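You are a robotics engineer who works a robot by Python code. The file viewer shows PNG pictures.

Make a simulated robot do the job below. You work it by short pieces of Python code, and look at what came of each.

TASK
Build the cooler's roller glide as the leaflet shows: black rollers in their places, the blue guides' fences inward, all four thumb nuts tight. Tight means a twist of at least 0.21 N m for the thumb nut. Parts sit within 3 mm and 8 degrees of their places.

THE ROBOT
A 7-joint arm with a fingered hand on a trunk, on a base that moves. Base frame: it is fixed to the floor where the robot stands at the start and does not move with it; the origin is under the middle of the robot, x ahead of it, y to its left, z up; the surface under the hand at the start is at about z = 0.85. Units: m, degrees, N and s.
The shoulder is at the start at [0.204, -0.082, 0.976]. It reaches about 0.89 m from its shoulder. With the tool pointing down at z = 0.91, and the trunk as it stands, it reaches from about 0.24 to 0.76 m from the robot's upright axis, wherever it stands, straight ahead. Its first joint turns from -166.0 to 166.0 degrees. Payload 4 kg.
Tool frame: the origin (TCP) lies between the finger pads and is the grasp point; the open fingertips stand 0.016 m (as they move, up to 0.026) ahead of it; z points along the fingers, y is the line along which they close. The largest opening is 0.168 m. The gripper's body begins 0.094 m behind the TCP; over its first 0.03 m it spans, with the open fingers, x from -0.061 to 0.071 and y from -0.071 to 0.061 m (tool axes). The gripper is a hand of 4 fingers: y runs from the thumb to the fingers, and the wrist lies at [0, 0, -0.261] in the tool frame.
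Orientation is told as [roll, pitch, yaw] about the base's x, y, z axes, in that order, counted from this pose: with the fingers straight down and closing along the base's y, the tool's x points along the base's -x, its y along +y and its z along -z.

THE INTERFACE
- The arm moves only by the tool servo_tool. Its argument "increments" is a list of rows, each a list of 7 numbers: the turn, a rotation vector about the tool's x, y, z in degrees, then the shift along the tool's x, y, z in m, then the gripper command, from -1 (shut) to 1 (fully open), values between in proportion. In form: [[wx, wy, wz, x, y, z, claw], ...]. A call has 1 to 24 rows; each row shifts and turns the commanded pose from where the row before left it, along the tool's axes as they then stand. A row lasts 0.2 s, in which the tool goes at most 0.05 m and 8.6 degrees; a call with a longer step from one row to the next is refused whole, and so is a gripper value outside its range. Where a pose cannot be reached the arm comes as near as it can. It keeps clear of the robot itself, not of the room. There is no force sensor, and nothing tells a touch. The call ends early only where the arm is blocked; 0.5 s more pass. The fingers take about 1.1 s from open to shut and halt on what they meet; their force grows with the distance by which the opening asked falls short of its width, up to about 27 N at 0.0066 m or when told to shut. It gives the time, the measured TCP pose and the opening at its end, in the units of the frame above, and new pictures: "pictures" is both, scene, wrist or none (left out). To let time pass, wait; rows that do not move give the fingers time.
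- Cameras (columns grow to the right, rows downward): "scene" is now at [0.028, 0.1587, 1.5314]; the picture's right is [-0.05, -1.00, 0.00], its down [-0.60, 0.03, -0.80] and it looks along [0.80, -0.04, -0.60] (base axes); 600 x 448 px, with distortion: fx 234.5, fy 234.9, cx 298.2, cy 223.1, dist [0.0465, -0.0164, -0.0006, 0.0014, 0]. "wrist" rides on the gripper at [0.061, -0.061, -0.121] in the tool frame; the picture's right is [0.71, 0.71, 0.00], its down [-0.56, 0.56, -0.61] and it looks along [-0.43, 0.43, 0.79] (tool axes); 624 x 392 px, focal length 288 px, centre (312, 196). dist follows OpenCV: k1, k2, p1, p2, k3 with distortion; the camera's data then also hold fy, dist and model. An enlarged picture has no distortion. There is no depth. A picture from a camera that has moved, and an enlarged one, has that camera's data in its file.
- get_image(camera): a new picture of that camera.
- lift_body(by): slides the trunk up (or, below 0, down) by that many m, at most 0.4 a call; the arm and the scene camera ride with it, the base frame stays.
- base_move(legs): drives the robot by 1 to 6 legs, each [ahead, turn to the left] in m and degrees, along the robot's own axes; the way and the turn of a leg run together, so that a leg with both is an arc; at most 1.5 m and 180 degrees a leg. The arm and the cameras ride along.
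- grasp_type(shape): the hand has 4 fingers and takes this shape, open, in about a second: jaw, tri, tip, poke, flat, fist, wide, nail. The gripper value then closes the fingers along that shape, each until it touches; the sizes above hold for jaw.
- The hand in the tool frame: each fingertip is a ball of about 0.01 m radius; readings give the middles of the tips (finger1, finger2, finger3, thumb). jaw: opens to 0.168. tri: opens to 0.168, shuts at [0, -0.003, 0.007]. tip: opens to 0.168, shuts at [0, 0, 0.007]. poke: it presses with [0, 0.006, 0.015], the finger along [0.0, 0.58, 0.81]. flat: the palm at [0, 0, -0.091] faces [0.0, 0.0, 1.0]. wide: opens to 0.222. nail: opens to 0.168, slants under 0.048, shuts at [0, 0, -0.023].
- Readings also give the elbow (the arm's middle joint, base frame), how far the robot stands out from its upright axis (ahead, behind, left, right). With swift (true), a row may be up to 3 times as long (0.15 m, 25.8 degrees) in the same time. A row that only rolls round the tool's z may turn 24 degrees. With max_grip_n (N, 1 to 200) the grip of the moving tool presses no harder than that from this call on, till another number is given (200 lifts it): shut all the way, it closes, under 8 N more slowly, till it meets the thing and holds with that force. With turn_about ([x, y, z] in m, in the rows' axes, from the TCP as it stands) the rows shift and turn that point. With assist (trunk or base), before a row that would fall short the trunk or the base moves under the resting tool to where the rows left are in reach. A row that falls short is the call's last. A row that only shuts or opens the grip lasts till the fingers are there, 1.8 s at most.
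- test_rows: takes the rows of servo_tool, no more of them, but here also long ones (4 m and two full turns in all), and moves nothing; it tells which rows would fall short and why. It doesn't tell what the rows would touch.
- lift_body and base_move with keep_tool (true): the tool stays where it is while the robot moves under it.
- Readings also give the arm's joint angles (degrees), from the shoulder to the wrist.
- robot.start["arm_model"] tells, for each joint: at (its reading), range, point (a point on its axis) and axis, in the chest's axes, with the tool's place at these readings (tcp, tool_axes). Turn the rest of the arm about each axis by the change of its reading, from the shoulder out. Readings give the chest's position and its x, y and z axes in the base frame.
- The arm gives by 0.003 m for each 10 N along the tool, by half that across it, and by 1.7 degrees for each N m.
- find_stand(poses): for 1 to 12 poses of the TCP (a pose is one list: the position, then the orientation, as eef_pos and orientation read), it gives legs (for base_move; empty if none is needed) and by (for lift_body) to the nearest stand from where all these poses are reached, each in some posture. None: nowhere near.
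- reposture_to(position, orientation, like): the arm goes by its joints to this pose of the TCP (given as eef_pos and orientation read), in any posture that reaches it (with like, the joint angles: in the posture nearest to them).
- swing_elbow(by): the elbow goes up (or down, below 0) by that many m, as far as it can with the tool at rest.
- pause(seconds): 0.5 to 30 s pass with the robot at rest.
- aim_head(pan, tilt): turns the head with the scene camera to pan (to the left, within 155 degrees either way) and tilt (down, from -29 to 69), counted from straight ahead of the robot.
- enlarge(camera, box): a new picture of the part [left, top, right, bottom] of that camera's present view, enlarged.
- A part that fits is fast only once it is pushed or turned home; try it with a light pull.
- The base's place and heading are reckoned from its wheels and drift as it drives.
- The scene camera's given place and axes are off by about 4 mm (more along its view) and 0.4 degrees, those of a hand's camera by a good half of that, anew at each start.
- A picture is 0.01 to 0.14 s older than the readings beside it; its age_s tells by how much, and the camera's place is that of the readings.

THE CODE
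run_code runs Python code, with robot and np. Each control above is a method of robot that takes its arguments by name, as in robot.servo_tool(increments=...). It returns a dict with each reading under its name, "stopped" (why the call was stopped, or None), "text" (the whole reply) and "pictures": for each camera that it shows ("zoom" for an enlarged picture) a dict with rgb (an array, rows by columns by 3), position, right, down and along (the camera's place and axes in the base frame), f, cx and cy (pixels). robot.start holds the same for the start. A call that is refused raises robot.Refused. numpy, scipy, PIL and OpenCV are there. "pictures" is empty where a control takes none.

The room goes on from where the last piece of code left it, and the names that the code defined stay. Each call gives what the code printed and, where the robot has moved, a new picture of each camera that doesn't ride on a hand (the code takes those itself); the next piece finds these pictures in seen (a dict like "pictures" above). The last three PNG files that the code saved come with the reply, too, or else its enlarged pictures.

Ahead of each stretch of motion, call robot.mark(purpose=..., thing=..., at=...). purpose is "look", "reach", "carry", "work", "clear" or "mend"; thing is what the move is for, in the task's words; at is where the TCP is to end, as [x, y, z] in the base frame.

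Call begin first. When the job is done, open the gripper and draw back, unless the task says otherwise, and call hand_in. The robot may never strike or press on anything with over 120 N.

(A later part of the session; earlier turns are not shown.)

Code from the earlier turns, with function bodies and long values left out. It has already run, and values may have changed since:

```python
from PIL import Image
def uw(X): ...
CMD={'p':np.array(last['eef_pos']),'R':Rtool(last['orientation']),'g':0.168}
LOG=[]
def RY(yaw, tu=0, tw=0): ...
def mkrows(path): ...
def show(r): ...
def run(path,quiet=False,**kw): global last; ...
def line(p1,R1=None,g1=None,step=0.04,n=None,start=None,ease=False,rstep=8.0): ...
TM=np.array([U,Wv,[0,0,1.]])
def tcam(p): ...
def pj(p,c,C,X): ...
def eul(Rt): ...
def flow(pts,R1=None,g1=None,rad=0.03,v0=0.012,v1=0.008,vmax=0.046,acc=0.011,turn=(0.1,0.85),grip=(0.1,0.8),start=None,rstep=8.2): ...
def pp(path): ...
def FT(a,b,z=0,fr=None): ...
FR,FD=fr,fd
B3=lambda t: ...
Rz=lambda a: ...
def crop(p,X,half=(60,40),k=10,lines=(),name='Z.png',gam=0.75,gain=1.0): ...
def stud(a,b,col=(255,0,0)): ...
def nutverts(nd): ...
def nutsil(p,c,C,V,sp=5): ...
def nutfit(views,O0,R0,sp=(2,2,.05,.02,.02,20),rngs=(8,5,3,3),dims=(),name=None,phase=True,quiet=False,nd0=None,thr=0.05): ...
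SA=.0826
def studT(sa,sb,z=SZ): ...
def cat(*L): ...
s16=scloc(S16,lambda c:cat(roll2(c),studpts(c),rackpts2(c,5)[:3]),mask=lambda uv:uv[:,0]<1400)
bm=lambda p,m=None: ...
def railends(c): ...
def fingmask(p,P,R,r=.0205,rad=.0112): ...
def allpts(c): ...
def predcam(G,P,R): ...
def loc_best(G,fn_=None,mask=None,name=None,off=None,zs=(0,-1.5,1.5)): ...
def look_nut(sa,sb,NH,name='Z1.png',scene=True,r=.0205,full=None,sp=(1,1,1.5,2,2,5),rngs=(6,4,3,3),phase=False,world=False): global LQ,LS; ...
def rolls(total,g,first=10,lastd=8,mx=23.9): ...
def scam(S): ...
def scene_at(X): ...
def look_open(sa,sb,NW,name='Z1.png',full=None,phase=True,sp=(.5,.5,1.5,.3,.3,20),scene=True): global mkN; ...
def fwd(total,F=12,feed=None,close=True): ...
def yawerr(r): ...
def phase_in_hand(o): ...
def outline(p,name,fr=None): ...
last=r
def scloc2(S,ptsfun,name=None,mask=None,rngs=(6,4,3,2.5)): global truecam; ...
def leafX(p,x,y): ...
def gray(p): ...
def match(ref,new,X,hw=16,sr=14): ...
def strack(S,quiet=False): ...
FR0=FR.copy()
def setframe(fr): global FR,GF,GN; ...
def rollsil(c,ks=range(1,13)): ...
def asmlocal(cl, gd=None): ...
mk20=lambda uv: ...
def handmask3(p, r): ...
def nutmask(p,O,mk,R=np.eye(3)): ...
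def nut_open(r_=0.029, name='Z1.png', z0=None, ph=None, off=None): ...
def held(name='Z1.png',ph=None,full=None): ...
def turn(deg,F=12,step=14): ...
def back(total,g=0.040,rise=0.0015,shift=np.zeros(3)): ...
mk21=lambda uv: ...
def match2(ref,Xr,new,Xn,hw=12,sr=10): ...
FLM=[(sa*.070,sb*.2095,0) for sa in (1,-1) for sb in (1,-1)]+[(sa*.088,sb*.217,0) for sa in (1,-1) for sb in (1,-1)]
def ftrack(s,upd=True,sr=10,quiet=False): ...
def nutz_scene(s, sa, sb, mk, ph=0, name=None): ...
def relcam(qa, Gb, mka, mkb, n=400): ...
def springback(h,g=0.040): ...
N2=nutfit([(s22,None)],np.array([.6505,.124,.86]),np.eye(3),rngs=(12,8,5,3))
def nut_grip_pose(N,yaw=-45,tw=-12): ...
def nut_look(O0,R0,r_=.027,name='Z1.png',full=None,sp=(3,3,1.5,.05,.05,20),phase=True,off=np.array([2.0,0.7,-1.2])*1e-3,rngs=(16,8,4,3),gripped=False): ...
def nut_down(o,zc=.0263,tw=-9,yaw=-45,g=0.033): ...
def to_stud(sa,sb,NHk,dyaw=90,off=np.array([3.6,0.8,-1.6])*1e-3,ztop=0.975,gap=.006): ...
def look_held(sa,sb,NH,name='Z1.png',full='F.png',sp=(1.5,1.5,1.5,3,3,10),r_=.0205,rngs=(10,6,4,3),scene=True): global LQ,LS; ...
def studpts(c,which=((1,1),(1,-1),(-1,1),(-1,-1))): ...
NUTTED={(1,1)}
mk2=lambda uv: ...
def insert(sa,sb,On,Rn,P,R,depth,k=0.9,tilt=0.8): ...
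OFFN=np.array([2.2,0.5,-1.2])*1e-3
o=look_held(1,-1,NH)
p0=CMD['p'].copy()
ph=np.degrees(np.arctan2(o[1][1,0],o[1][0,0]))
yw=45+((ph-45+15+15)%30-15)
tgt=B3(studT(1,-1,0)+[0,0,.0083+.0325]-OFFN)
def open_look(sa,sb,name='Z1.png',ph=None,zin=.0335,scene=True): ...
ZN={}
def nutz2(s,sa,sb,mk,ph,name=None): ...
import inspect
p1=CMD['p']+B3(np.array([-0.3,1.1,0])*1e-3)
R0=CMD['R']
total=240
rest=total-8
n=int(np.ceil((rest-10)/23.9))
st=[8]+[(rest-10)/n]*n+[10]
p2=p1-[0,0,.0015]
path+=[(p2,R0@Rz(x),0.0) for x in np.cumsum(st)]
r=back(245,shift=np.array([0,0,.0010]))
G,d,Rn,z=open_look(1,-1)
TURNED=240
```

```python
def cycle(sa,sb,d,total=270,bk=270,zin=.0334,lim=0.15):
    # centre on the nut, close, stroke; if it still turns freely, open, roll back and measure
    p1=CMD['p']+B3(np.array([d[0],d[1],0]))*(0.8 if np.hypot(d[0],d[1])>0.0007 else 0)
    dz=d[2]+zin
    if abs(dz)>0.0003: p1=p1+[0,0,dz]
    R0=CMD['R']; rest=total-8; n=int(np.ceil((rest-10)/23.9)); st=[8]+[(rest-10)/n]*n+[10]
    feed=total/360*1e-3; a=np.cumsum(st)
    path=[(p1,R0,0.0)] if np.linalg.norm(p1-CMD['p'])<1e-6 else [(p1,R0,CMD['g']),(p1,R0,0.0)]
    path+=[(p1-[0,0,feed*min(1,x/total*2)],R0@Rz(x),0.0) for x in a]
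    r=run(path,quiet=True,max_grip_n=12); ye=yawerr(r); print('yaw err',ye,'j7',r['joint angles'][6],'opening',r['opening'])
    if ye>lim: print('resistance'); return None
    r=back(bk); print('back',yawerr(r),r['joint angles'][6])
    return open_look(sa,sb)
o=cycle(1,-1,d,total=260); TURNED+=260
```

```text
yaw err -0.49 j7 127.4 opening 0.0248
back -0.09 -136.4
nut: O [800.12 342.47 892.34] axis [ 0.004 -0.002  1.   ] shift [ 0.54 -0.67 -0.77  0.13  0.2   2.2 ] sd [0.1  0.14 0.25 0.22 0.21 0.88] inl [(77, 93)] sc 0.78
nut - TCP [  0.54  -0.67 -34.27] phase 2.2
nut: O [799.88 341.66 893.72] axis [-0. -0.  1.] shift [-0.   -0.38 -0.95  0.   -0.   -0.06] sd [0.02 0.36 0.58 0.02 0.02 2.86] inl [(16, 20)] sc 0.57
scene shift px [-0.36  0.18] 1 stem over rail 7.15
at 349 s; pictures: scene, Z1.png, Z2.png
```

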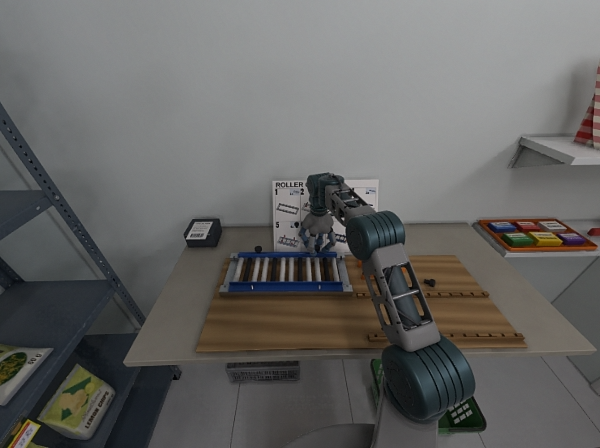

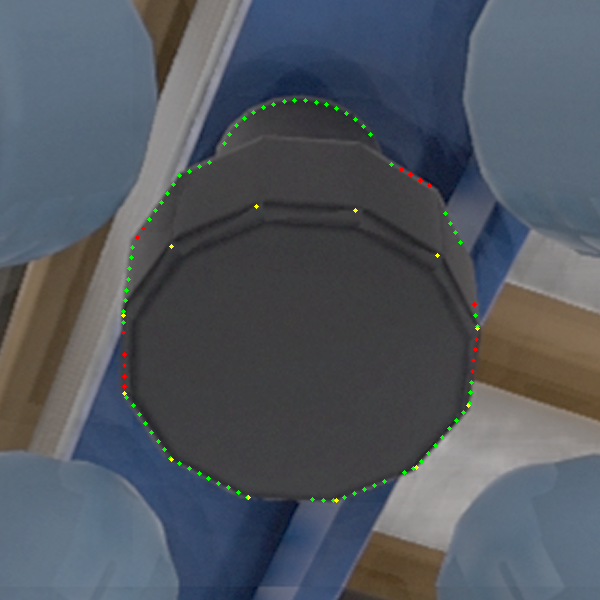

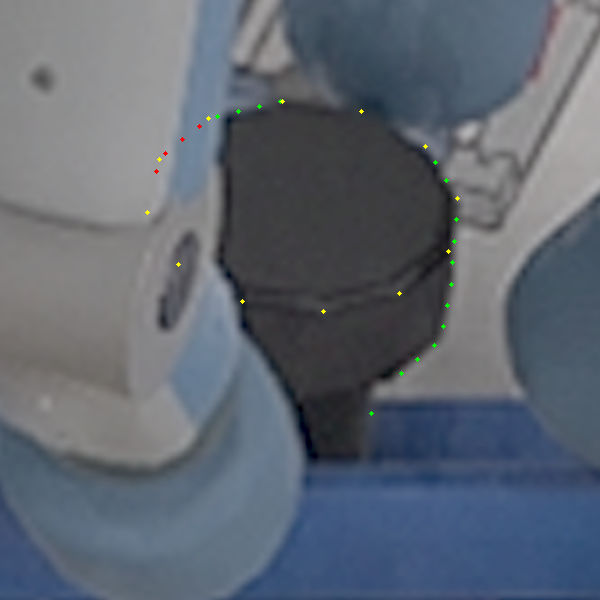

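```python
o=cycle(1,-1,o[1],total=270); TURNED+=270; print(np.round(uw(CMD['p'])*1000,1))
```

```text
yaw err -0.39 j7 127.4 opening 0.024
back 0.01 -137.1
nut: O [798.64 341.88 892.55] axis [ 0.003 -0.     1.   ] shift [-1.37 -0.72  1.06  0.01  0.19  3.22] sd [0.1  0.15 0.26 0.22 0.21 0.96] inl [(71, 91)] sc 0.91
nut - TCP [ -1.37  -0.72 -32.44] phase 3.2
nut: O [799.88 341.66 893.06] axis [-0. -0.  1.] shift [-0.   -0.38 -0.66  0.   -0.   -0.17] sd [0.02 0.36 0.59 0.02 0.02 2.85] inl [(16, 19)] sc 0.45
scene shift px [-0.11  0.07] 1 stem over rail 6.49
[797.8 342.1 926.2]
at 357 s; pictures: scene, Z1.png, Z2.png
```

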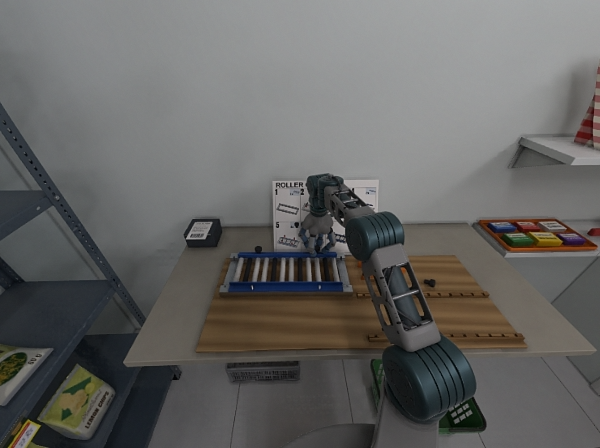

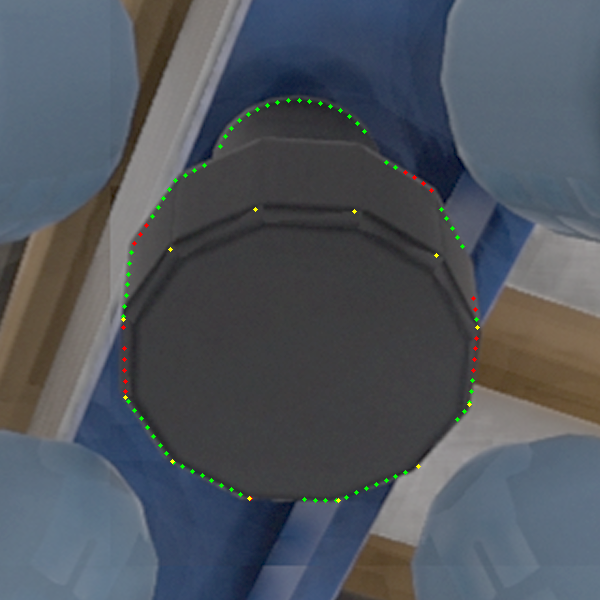

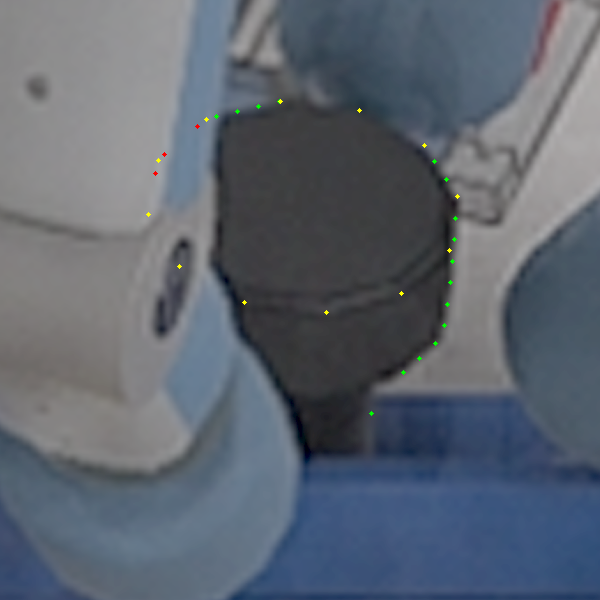

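```python
o=cycle(1,-1,o[1],total=270); TURNED+=270; print(np.round(uw(CMD['p'])*1000,1))
```

```text
yaw err -0.69 j7 128.1 opening 0.0215
back -0.09 -137.0
nut: O [799.06 341.76 892.  ] axis [ 0.003 -0.002  1.   ] shift [ 0.14 -0.27  0.3   0.11  0.18  2.55] sd [0.09 0.14 0.25 0.22 0.21 0.88] inl [(77, 92)] sc 0.78
nut - TCP [  0.14  -0.27 -33.2 ] phase 2.5
nut: O [799.88 341.67 892.27] axis [-0. -0.  1.] shift [-0.   -0.37 -0.79  0.   -0.   -0.11] sd [0.02 0.36 0.55 0.02 0.02 2.85] inl [(16, 20)] sc 0.46
scene shift px [-0.27  0.  ] 1 stem over rail 5.7
[796.7 341.5 926.4]
at 365 s; pictures: scene, Z1.png, Z2.png
```

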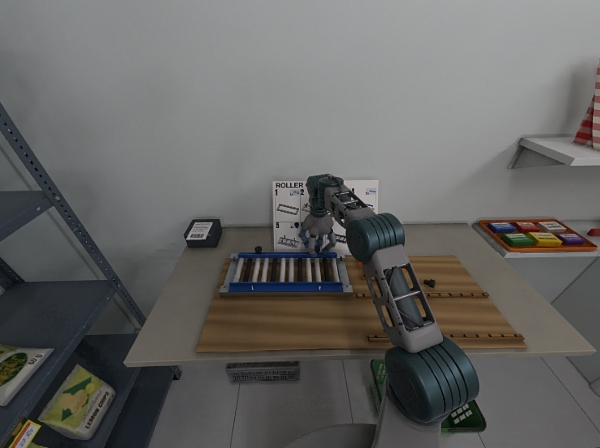

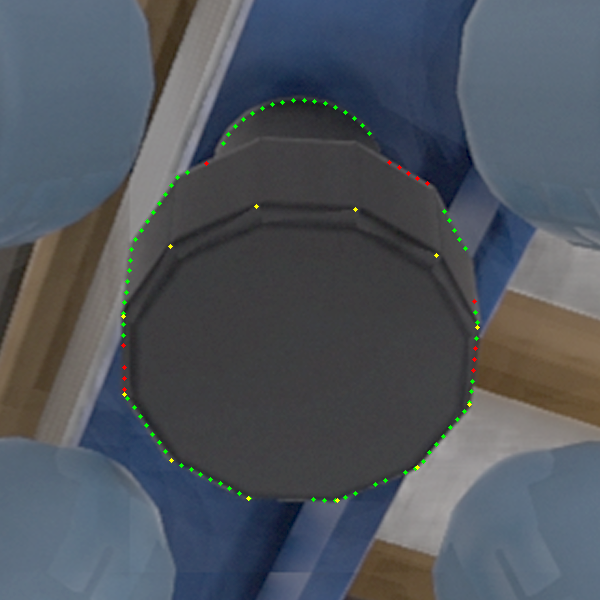

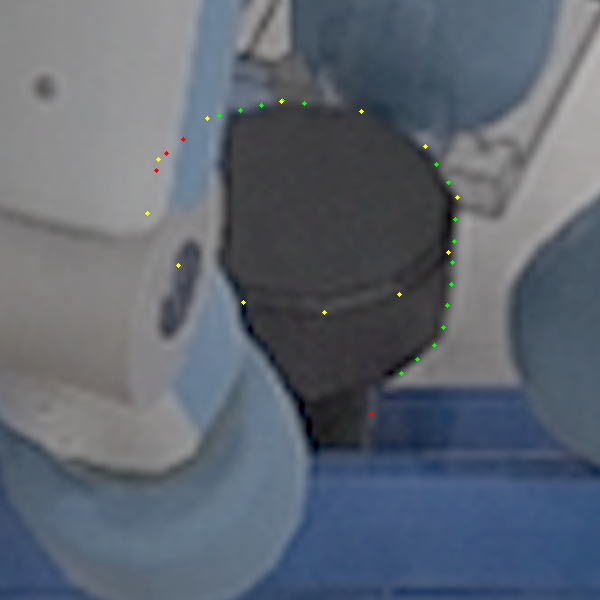

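```python
o=cycle(1,-1,o[1],total=270); TURNED+=270; print(np.round(uw(CMD['p'])*1000,1),TURNED)
```

```text
yaw err -0.59 j7 128.5 opening 0.0213
back 0.01 -136.6
nut: O [799.59 342.61 890.41] axis [ 0.004 -0.001  1.   ] shift [ 0.67  0.58 -0.53  0.08  0.22  2.86] sd [0.1  0.15 0.25 0.22 0.21 0.85] inl [(78, 94)] sc 0.81
nut - TCP [  0.67   0.58 -34.03] phase 2.9
nut: O [799.88 341.72 891.57] axis [-0. -0.  1.] shift [-0.   -0.32 -0.7   0.   -0.   -0.14] sd [0.02 0.36 0.56 0.02 0.02 2.86] inl [(17, 19)] sc 0.37
scene shift px [-0.22  0.34] 1 stem over rail 4.99
[796.7 341.5 925.6] 1310
at 373 s; pictures: scene, Z1.png, Z2.png
```

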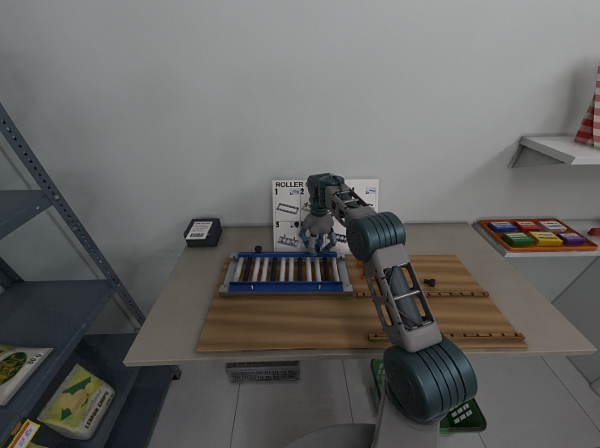

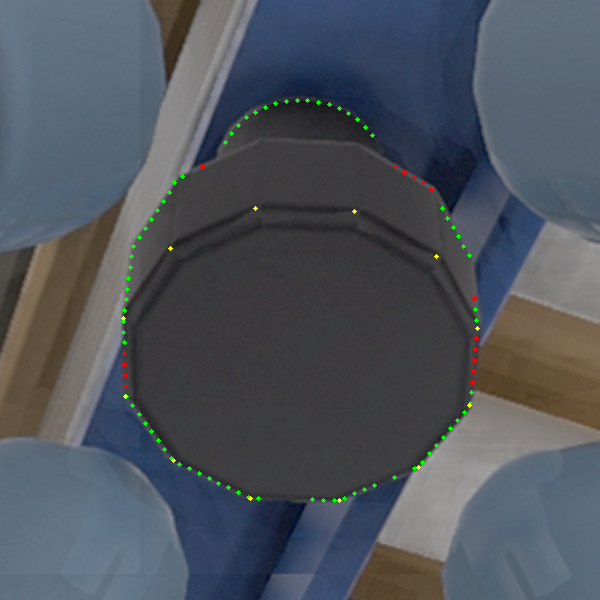

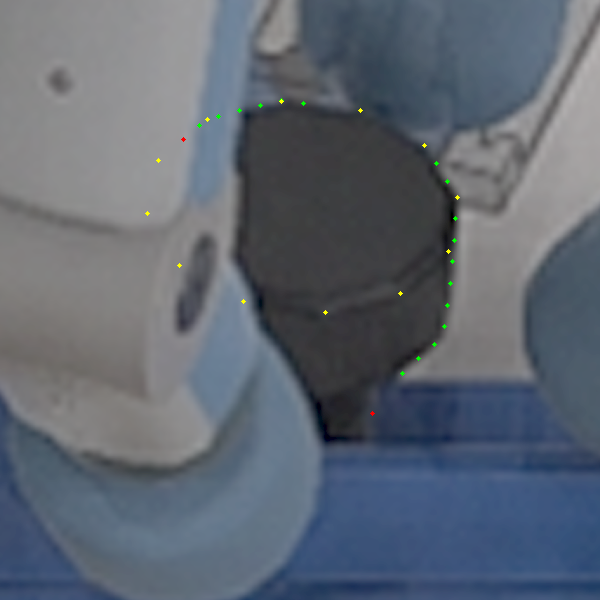

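```python
print([k for k in last.keys()])
for c,r in LOG[-10:]:
    print(r['opening'],[r.get(k) for k in ('finger1','finger2','finger3','thumb')] if 'finger1' in r else '')
def creep(d,first=120,step=45,zin=.0334,jmax=128,F=12):
    p1=CMD['p']+B3(np.array([d[0],d[1],0]))*(0.7 if np.hypot(d[0],d[1])>0.0007 else 0)
    dz=d[2]+zin
    if abs(dz)>0.0003: p1=p1+[0,0,dz*.7]
    R0=CMD['R']; total=first; rest=total-8; n=int(np.ceil((rest-10)/23.9)); a=np.cumsum([8]+[(rest-10)/n]*n+[10])
    path=[(p1,R0,0.0)] if np.linalg.norm(p1-CMD['p'])<1e-6 else [(p1,R0,CMD['g']),(p1,R0,0.0)]
    path+=[(p1-[0,0,total/360*1e-3],R0@Rz(x),0.0) for x in a]
    r=run(path,quiet=True,max_grip_n=F); done=total; print(done,yawerr(r),r['joint angles'][6],r['opening'])
    while yawerr(r)<0.1 and r['joint angles'][6]+step<=jmax+6:
        r=turn(step,F=F,step=18); done+=step; print(done,yawerr(r),r['joint angles'][6],r['opening'])
    return done,r
done,r=creep(o[1]); TURNED+=done
h=held()
```

```text
['stopped', 'text', 'time_s', 'eef_pos', 'orientation', 'opening', 'shape', 'fingertips', 'joint angles', 'elbow', "joints allow a turn about the tool's z of", 'trunk travel left (down, up)', 'robot x, y, heading', 'stands out', 'chest position', 'chest axes', 'head pan, tilt', 'pictures']
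0.024 
0.0415 
0.0248 
0.0402 
0.024 
0.039 
0.0215 
0.0397 
0.0213 
0.04 
120 -0.59 -18.6 0.0246
165 -0.39 25.9 0.0246
210 -0.29 69.3 0.0246
255 0.31 112.3 0.0246
locate: corr [ 0.43 -0.76 -0.13  0.49  0.44  1.85] inl 72 / 119  TCP [799.85 341.61 923.55] rot [ -0.09  -0.06 170.11]  -cmd [ 2.67 -0.33 -1.32]
nut - TCP [ -0.52   0.11 -33.42] nut phase to hand 27.6 hand yaw 170.11 cmd 169.69 read 170.0
at 380 s; pictures: scene, Z1.png
```

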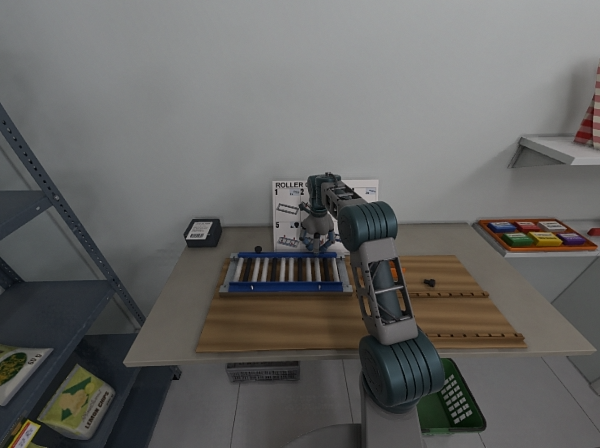

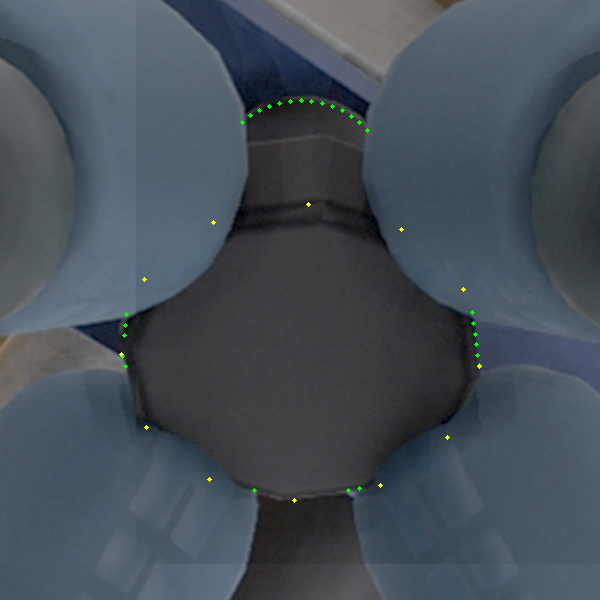

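```python
r=turn(20,F=22,step=6); print(yawerr(r),r['joint angles'][6],r['opening'])
h=held()
G,d,Rn=springback(h)
```

```text
0.51 132.0 0.0246
locate: corr [ 0.74 -0.51 -0.52  0.6   3.36  2.58] inl 94 / 141  TCP [799.77 341.78 923.42] rot [  0.17   0.23 150.35]  -cmd [ 2.59 -0.15 -1.46]
nut - TCP [ -0.61  -0.07 -33.45] nut phase to hand 27.7 hand yaw 150.35 cmd 149.69 read 150.2
locate: corr [ 0.74 -0.51 -0.52  0.6   3.36  2.58] inl 94 / 141  TCP [799.77 341.78 923.42] rot [  0.17   0.23 150.35]  -cmd [ 2.59 -0.15 -1.46]
yaw read 0.51 -> -0.09 j7 132.0 -> 132.9
nut: O [799.22 341.46 889.85] axis [-0.004  0.001  1.   ] shift [-0.17 -0.98 -0.32 -0.05 -0.25 14.85] sd [0.14 0.09 0.22 0.21 0.21 0.78] inl [(88, 96)] sc 0.48
nut - TCP [ -0.17  -0.98 -33.82] phase 14.8
locate: corr [ 0.02  0.11 -1.54  1.09  1.8   0.81] inl 82 / 119  TCP [799.2  342.61 923.76] rot [  0.16   0.28 149.65]  -cmd [ 2.02  0.67 -1.11]
moved [-0.69  0.85  0.03] turned [ 0.06   0.064 -0.743] n 97 rms 0.08
twist held: 0.44 N m
at 382 s; pictures: scene, Z1.png
```

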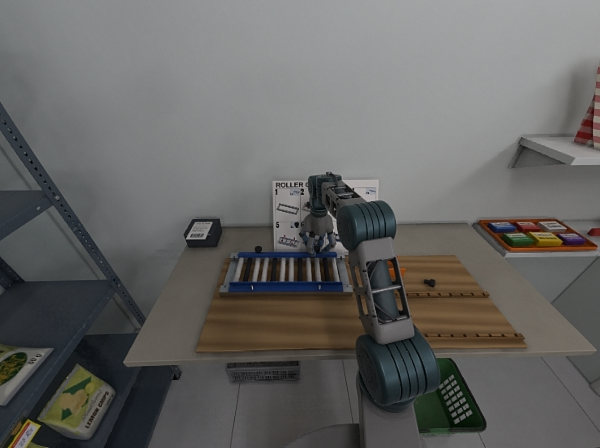

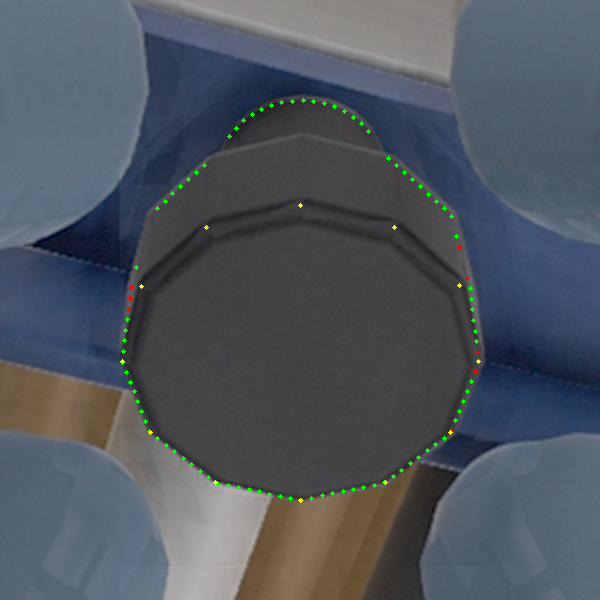

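```python
print(N2[0]*1000, np.degrees(np.arctan2(N2[1][1,0],N2[1][0,0])))
Pg,Rg=nut_grip_pose(N2,yaw=-45,tw=-9); hov=B3(Pg+[0,0,.027]-np.array([2.0,0.7,-1.2])*1e-3)
a=CMD['p'].copy(); a[2]=0.978; b=hov.copy(); b[2]=0.978
path=flow([a,b,hov],Rg,0.033,rad=0.03,v0=0.008,v1=0.008,turn=(0.12,0.9),grip=(0.3,0.7)); pp(path)
print(np.round([eul(TM@p[1])[2] for p in path]))
t=robot.test_rows(increments=mkrows(path[:24])); print(t['text'][:400])
```

```text
[651.1731 123.9245 860.0005] -11.251228131990112
26 rows
[[797. 797. 797. 797. 795. 789. 780. 769. 757. 745. 733. 721. 709. 697. 686. 675. 666. 657. 651. 649. 648. 648. 648. 648. 648. 648.]
 [342. 342. 342. 342. 339. 331. 317. 300. 283. 265. 248. 230. 213. 195. 179. 163. 149. 137. 128. 124. 123. 123. 123. 123. 123. 123.]
 [928. 934. 942. 952. 965. 975. 978. 978. 978. 978. 978. 978. 978. 978. 978. 978. 978. 976. 968. 957. 947. 938. 931. 925. 921. 919.]]
[ 150.  150.  150.  157.  165.  173. -179. -171. -163. -154. -146. -138. -130. -122. -114. -106.  -98.  -89.  -81.  -73.  -65.  -57.  -48.  -45.  -45.  -45.]
every row is in reach
fingertips at the last pose, as now bent (base frame): [[0.643, 0.046, 0.915], [0.685, 0.039, 0.921], [0.677, -0.002, 0.922], [0.637, 0.004, 0.915]]
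at 382 s; pictures: scene
```

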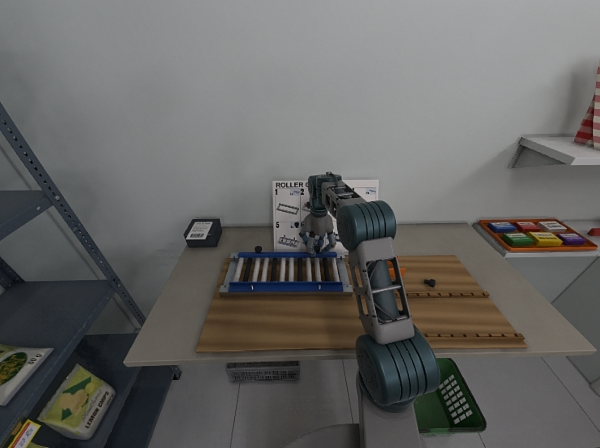

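```python
robot.mark(purpose='reach',thing='thumb nut',at=[float(x) for x in B3(Pg)])
a=CMD['p'].copy(); a[2]=0.978
p_up=line(CMD['p']+[0,0,.02],n=3,ease=False)
p_up=[(CMD['p']+[0,0,z_],CMD['R'],0.040) for z_ in (.004,.011,.02)]
path=flow([a,b,hov],Rg,0.033,rad=0.025,v0=0.016,v1=0.008,turn=(0.0,0.84),grip=(0.2,0.6),start=p_up[-1]); pp(path)
print(np.round([eul(TM@p[1])[2] for p in path]))
path=p_up+path
r=run(path[:len(path)-24],quiet=True) if len(path)>24 else None
r=run(path[-24:])
o=nut_look(N2[0],N2[1],r_=.0255,full='F.png')
```

```text
25 rows
[[797. 797. 795. 791. 783. 773. 763. 751. 740. 728. 716. 705. 693. 682. 672. 663. 655. 650. 648. 648. 648. 648. 648. 648. 648.]
 [342. 342. 339. 332. 321. 307. 292. 275. 257. 240. 223. 206. 189. 173. 158. 145. 133. 125. 123. 123. 123. 123. 123. 123. 123.]
 [950. 958. 967. 975. 978. 978. 978. 978. 978. 978. 978. 978. 978. 978. 978. 978. 976. 967. 956. 946. 937. 930. 925. 921. 919.]]
[ 158.  165.  173. -179. -171. -163. -155. -148. -140. -132. -124. -116. -108. -100.  -93.  -85.  -77.  -69.  -61.  -53.  -45.  -45.  -45.  -45.  -45.]
t 388.4 uwz [646.2 125.5 918. ] rot(u,w,z) [ -0.15  -8.69 -45.38] err mm [-2.   2.3 -0.9] deg [-0.09  0.31 -0.38] open 0.0327 stop None
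   q [51.3, -46.4, 7.8, 115.9, -0.6, 47.5, -47.8] tips [[0.0268, 0.0, 0.0079], [0.0007, 0.0256, 0.0071], [-0.0256, -0.0007, 0.0057], [-0.0001, -0.0257, 0.007]] chest z 1.0511
nut: O [653.65 123.32 858.48] axis [ 0. -0.  1.] shift [ 2.47 -0.6  -1.52  0.    0.01 -0.74] sd [0.22 0.05 0.29 0.05 0.05 1.24] inl [(62, 63)] sc 0.3
head centre - tips centre [  2.51  -0.58 -28.52]  axis in tool [-0.108  0.106 -0.988]
at 388 s; pictures: scene, F.png, Z1.png
```

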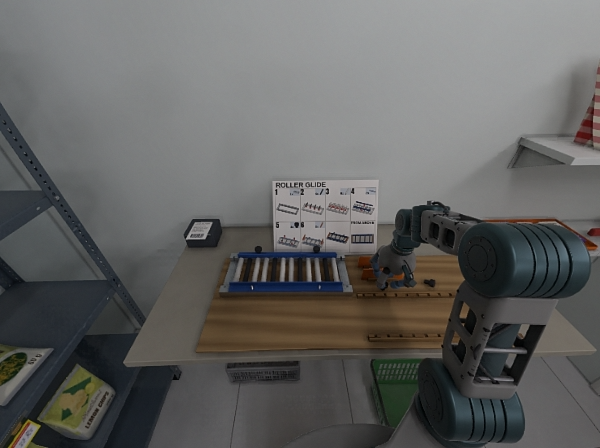

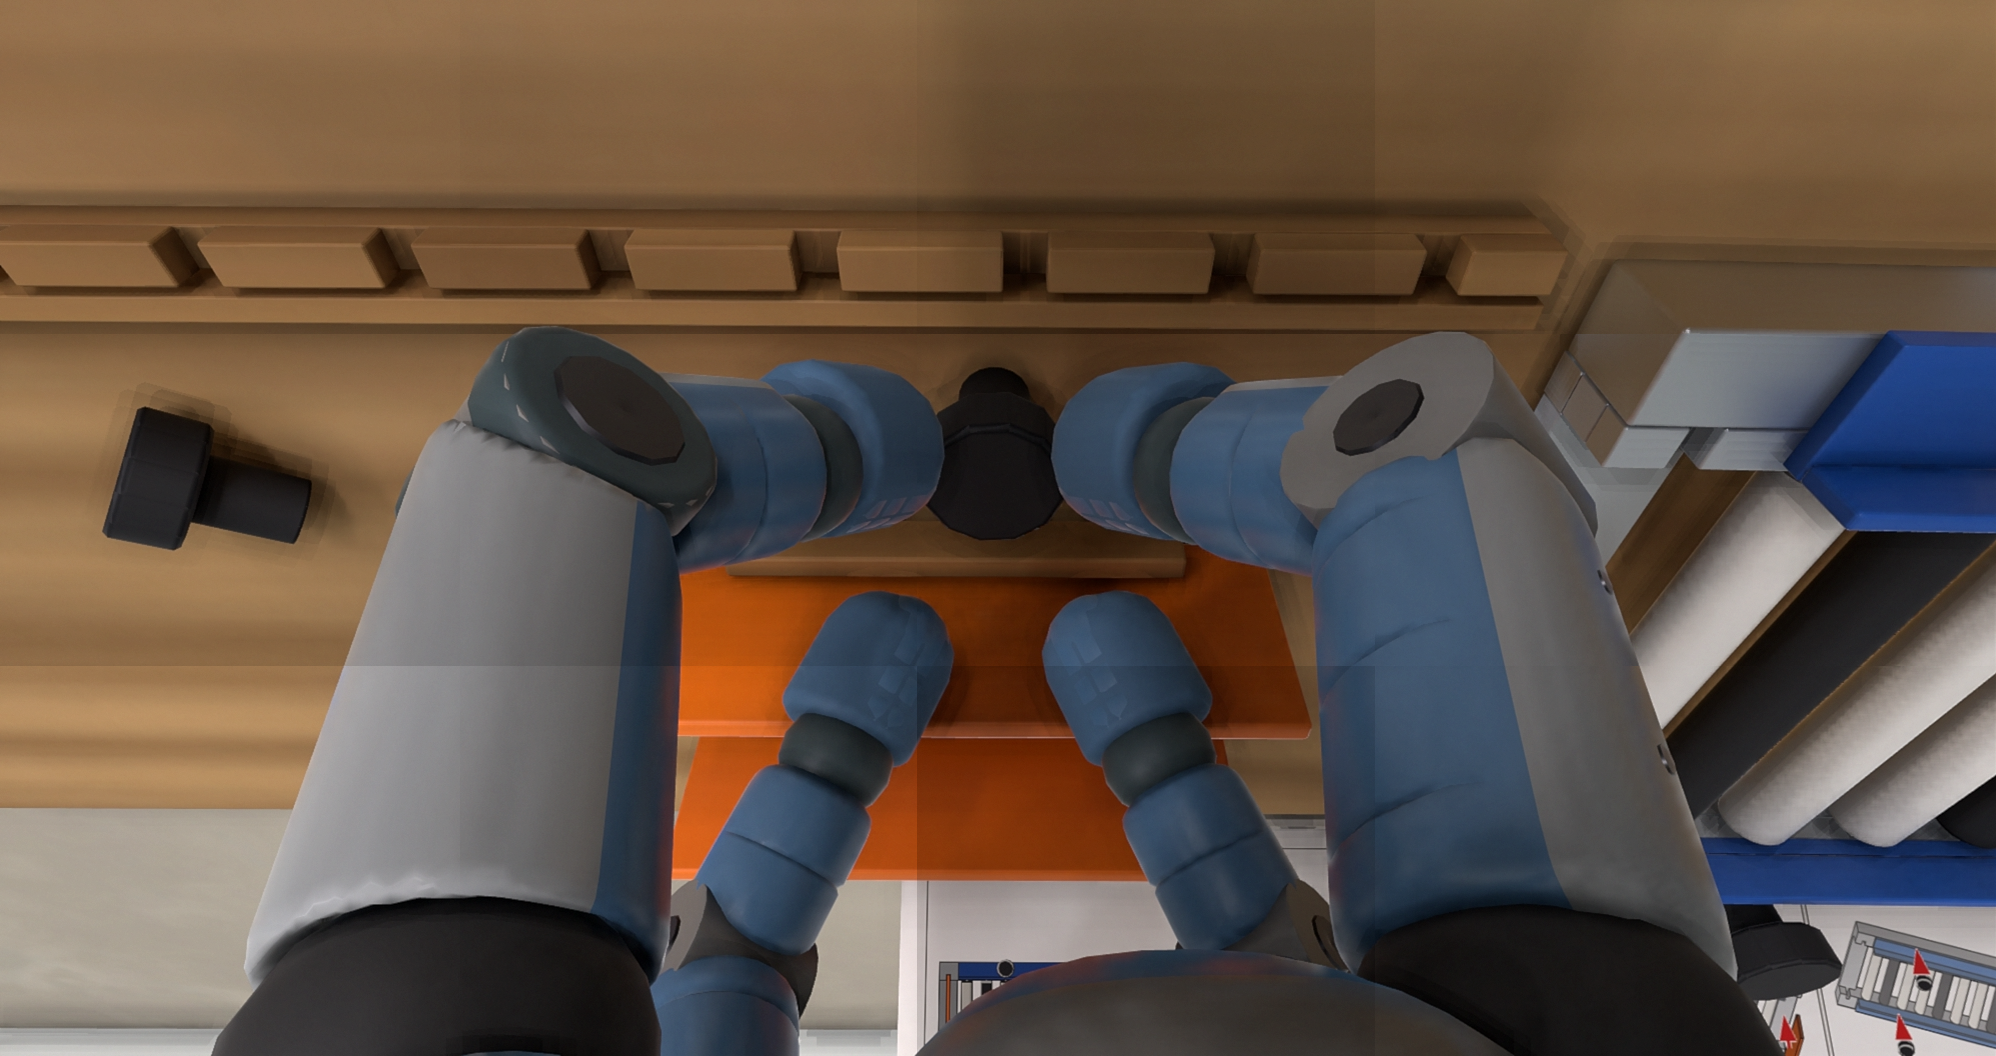

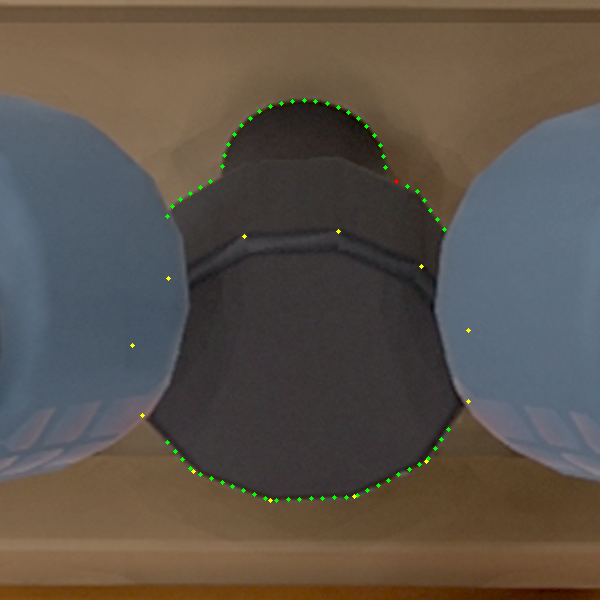

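```python
Q3a=o[4]
o2=nut_down(o); show(last)
```

```text
nut: O [652.93 124.02 857.91] axis [ 0. -0.  1.] shift [-0.72  0.7  -0.56  0.   -0.    0.29] sd [0.22 0.05 0.28 0.05 0.05 1.48] inl [(56, 61)] sc 0.57
head centre - tips centre [-0.68  0.71 -2.36]  axis in tool [-0.108  0.106 -0.989]
t 389.8 uwz [650.3 123.8 892.5] rot(u,w,z) [ -0.15  -8.69 -45.38] err mm [-0.3  1.1  0.3] deg [-0.09  0.31 -0.38] open 0.0327 stop None
   q [51.2, -46.1, 11.2, 117.4, -0.6, 42.6, -48.0] tips [[0.0268, 0.0, 0.0079], [0.0007, 0.0256, 0.0071], [-0.0256, -0.0007, 0.0057], [-0.0001, -0.0257, 0.007]] chest z 1.0511
at 390 s; pictures: scene, Z1.png
```

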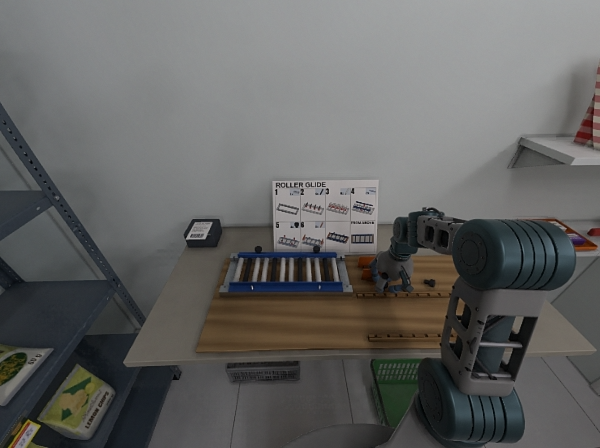

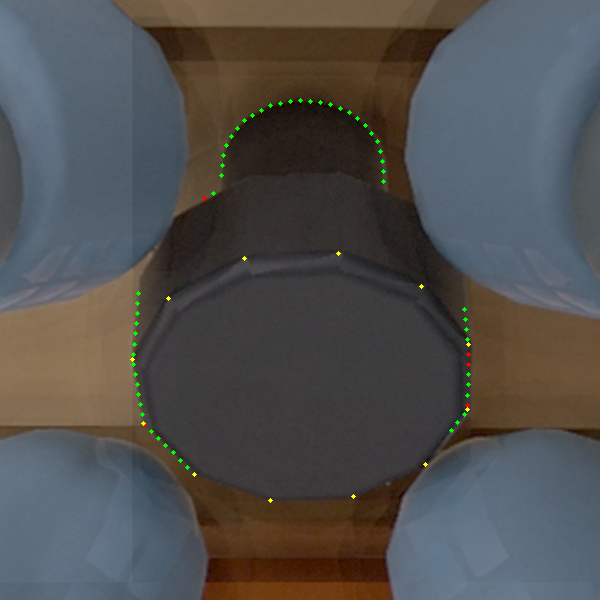

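```python
Q3b=o2[4]
p1=CMD['p']+B3(np.array([-0.5,0.5,-1.0])*1e-3)
r=run([(p1,CMD['R'],0.033),(p1,CMD['R'],0.0)],max_grip_n=12)
o3=nut_look(o2[0],o2[1],r_=.0205,gripped=True,sp=(1.5,1.5,1.5,3,3,10),rngs=(10,6,4,3),phase=True)
O,Rn,P,Rr,q=o3
print('in hand',np.round(Rr.T@(O-P)*1000,2),'axis',np.round(Rn[:,2],3))
print('pre-close in hand',np.round(o2[3].T@(o2[0]-(o2[2]+np.array([-0.5,0.5,-1.0])*1e-3))*1000,2))
```

```text
t 390.7 uwz [649.3 123.4 891.9] rot(u,w,z) [ -0.15  -8.69 -45.38] err mm [-0.9  0.3  0.7] deg [-0.09  0.31 -0.38] open 0.0212 stop None
   q [51.3, -46.2, 11.1, 117.7, -0.6, 42.4, -48.0] tips [[0.0209, 0.0002, 0.0072], [-0.0003, 0.0215, 0.0076], [-0.0221, 0.0002, 0.0071], [0.0003, -0.0219, 0.0073]] chest z 1.051
nut: O [653.48 124.16 858.29] axis [-0.022  0.     1.   ] shift [ 0.55  0.14  0.38 -0.02 -1.29  1.71] sd [0.48 0.15 0.58 0.34 1.46 3.08] inl [(26, 27)] sc 0.35
head centre - tips centre [-0.18  0.36 -0.99]  axis in tool [-0.092  0.09  -0.992]
in hand [ 2.75 -2.18 31.54] axis [-0.022  0.     1.   ]
pre-close in hand [ 3.07 -2.71 31.83]
at 391 s; pictures: scene, Z1.png
```

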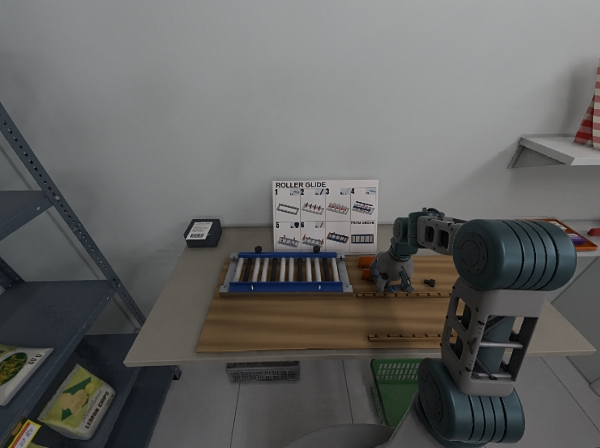

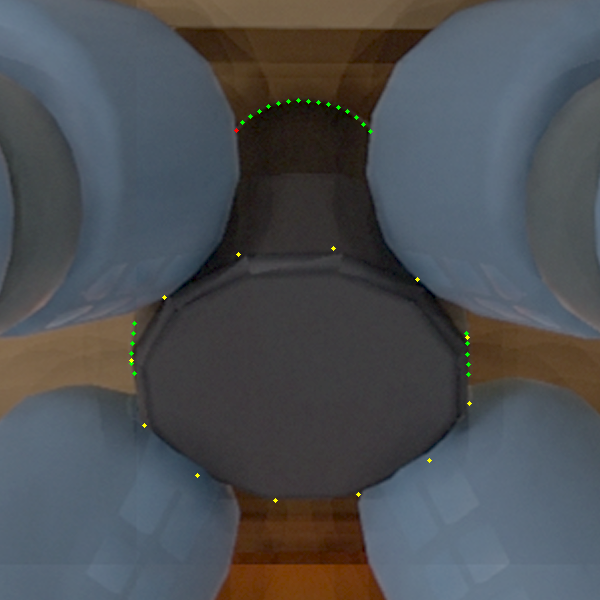

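```python
Rr=o3[3]; NH2=(np.array([2.9,-2.45,31.7])*1e-3, Rr.T@Rz(-11))
r=to_stud(-1,1,NH2,dyaw=90,off=np.array([2.5,0.8,-1.4])*1e-3)
On,Rn,P,R=look_held(-1,1,NH2)
```

```text
17 rows
[[650. 650. 650. 650. 649. 647. 646. 645. 644. 643. 642. 641. 640. 639. 639. 639. 639.]
 [123. 123. 123. 144. 187. 231. 275. 318. 362. 406. 449. 490. 524. 550. 566. 569. 569.]
 [900. 919. 948. 975. 975. 975. 975. 975. 975. 975. 975. 975. 975. 974. 963. 951. 945.]]
t 394.5 uwz [639.2 569.  944.2] rot(u,w,z) [ 9.04 -0.22 44.68] err mm [ 0.3  0.2 -0.5] deg [ 0.04 -0.17 -0.36] open 0.0241 stop None
   q [14.4, -54.6, 25.5, 85.6, -14.2, 62.1, -80.3] tips [[0.0205, 0.0002, 0.0061], [-0.0002, 0.0194, 0.0069], [-0.0201, 0.0004, 0.0064], [0.0001, -0.0204, 0.0064]] chest z 1.0505
locate: corr [ 1.13  0.33  2.39 -1.62  1.27 -1.05] inl 113 / 148  TCP [642.14 569.41 944.2 ] rot [ 8.95 -0.16 44.6 ]  -cmd [ 3.3   0.65 -0.48]
scene nudge [-0.37  0.15] 2
nut: O [642.14 572.11 912.56] axis [-0.011 -0.02   1.   ] shift [ 0.25  1.5   0.26  0.87 -0.62 -3.96] sd [0.18 0.16 0.2  0.59 0.45 1.88] inl [(30, 34), (17, 17)] sc 0.41
stem end - stud top [1.11 1.33 7.18] axis [-0.011 -0.02   1.   ] in hand [ 1.65 -1.54 31.68]
at 395 s; pictures: scene, F.png, Z1.png
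```

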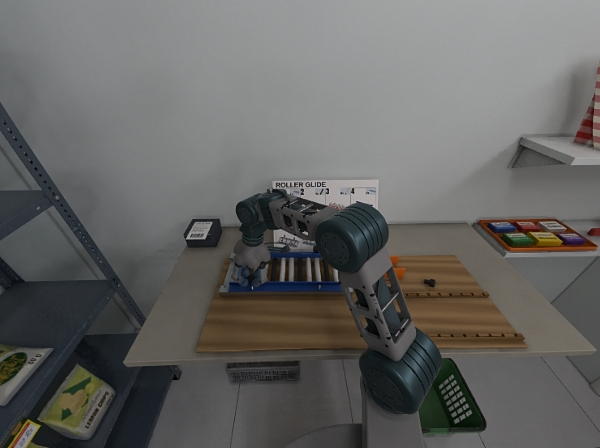

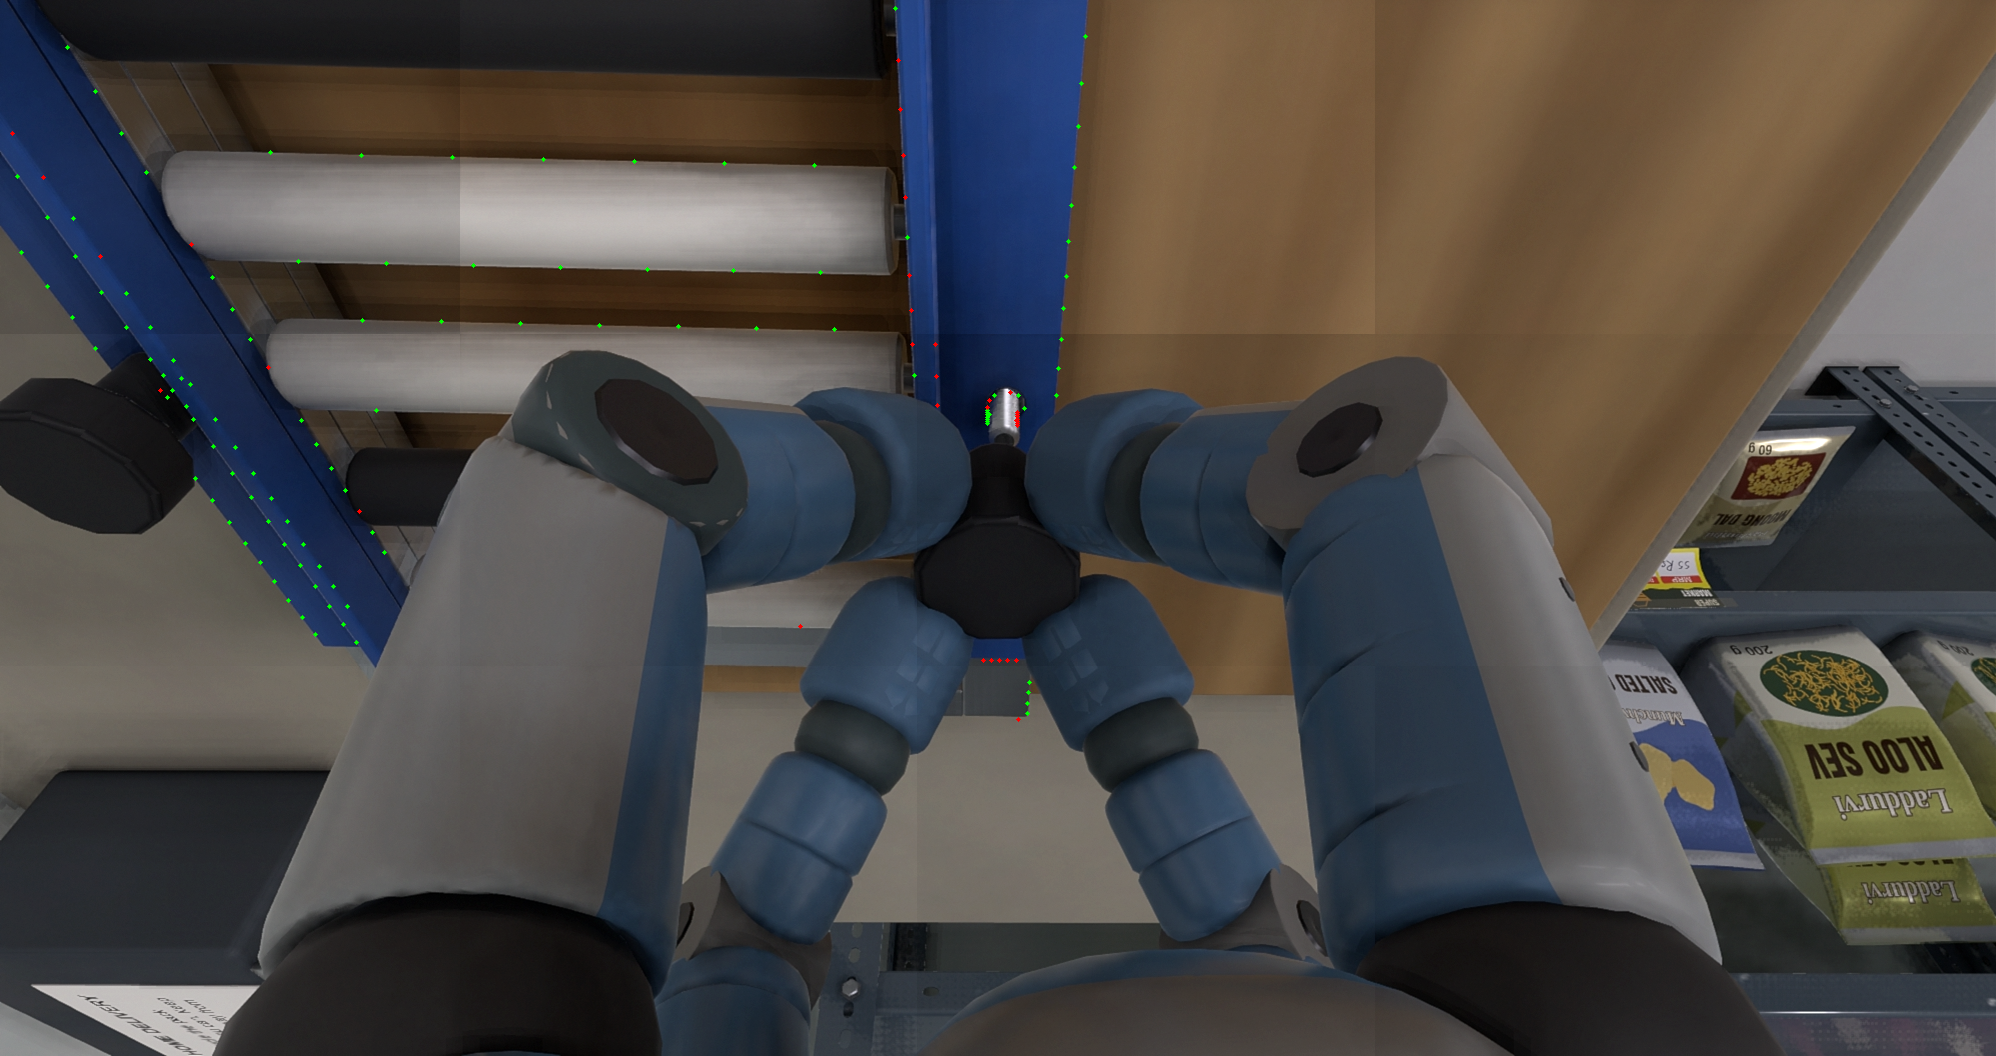

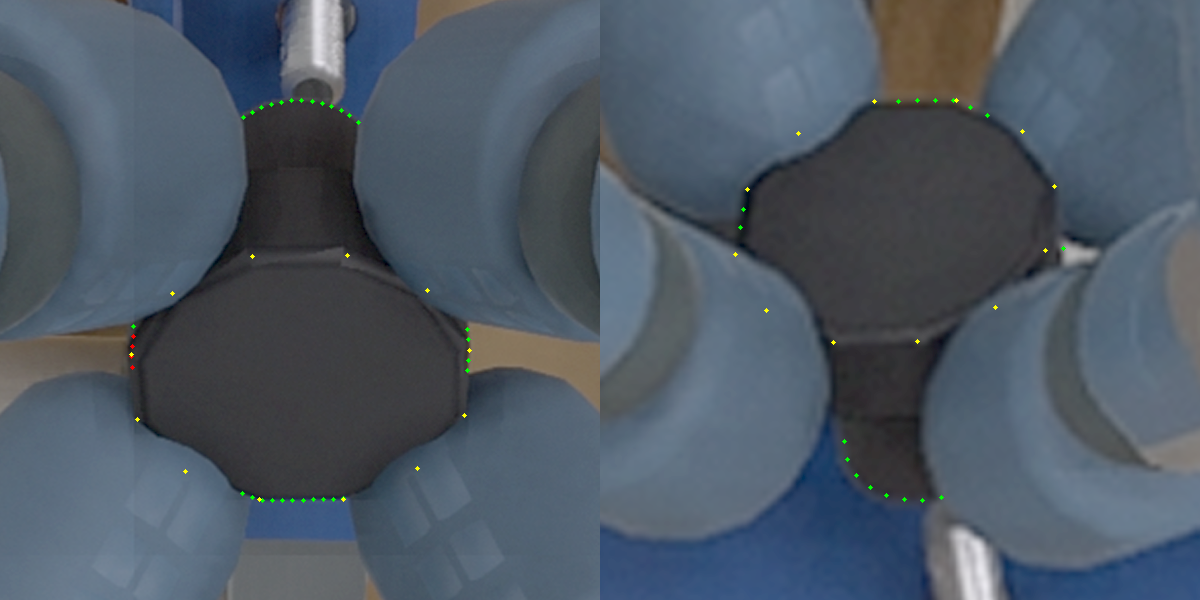

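```python
def circ(C,r,n=40): 
    t=np.linspace(0,2*np.pi,n); return np.c_[C[0]+r*np.cos(t),C[1]+r*np.sin(t),np.full(n,C[2])]
```

```text
at 395 s; pictures: none, as the robot has not moved
```

```python
import types
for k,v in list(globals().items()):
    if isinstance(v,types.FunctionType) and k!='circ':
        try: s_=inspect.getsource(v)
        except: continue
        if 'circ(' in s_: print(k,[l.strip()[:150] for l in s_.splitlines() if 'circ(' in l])
def circ(C,R,r,n=40):
    t=np.linspace(0,2*np.pi,n); return np.asarray(C)+r*(np.outer(np.cos(t),R[:,0])+np.outer(np.sin(t),R[:,1]))
def showstud(sa,sb,On,Rn,name='Z.png'):
    L=stud(sa*SA,sb*.1121)+[(circ(On,Rn,.0074),(0,255,0)),(circ(On,Rn,.003),(0,255,0))]
    X=studT(sa,sb)-[0,0,.003]
    a=crop(LQ,X,half=(50,60),k=7,lines=L,name=None); b=crop(LS,X,half=(35,42),k=10,lines=L,name=None)
    Image.fromarray(np.hstack([a,b])).save(name)
showstud(-1,1,On,Rn)
```

```text
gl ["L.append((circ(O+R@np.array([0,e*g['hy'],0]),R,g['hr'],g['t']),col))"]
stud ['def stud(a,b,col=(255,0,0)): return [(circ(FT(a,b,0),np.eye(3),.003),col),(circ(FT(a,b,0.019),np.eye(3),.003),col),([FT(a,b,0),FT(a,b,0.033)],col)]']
at 395 s; pictures: Z.png
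```

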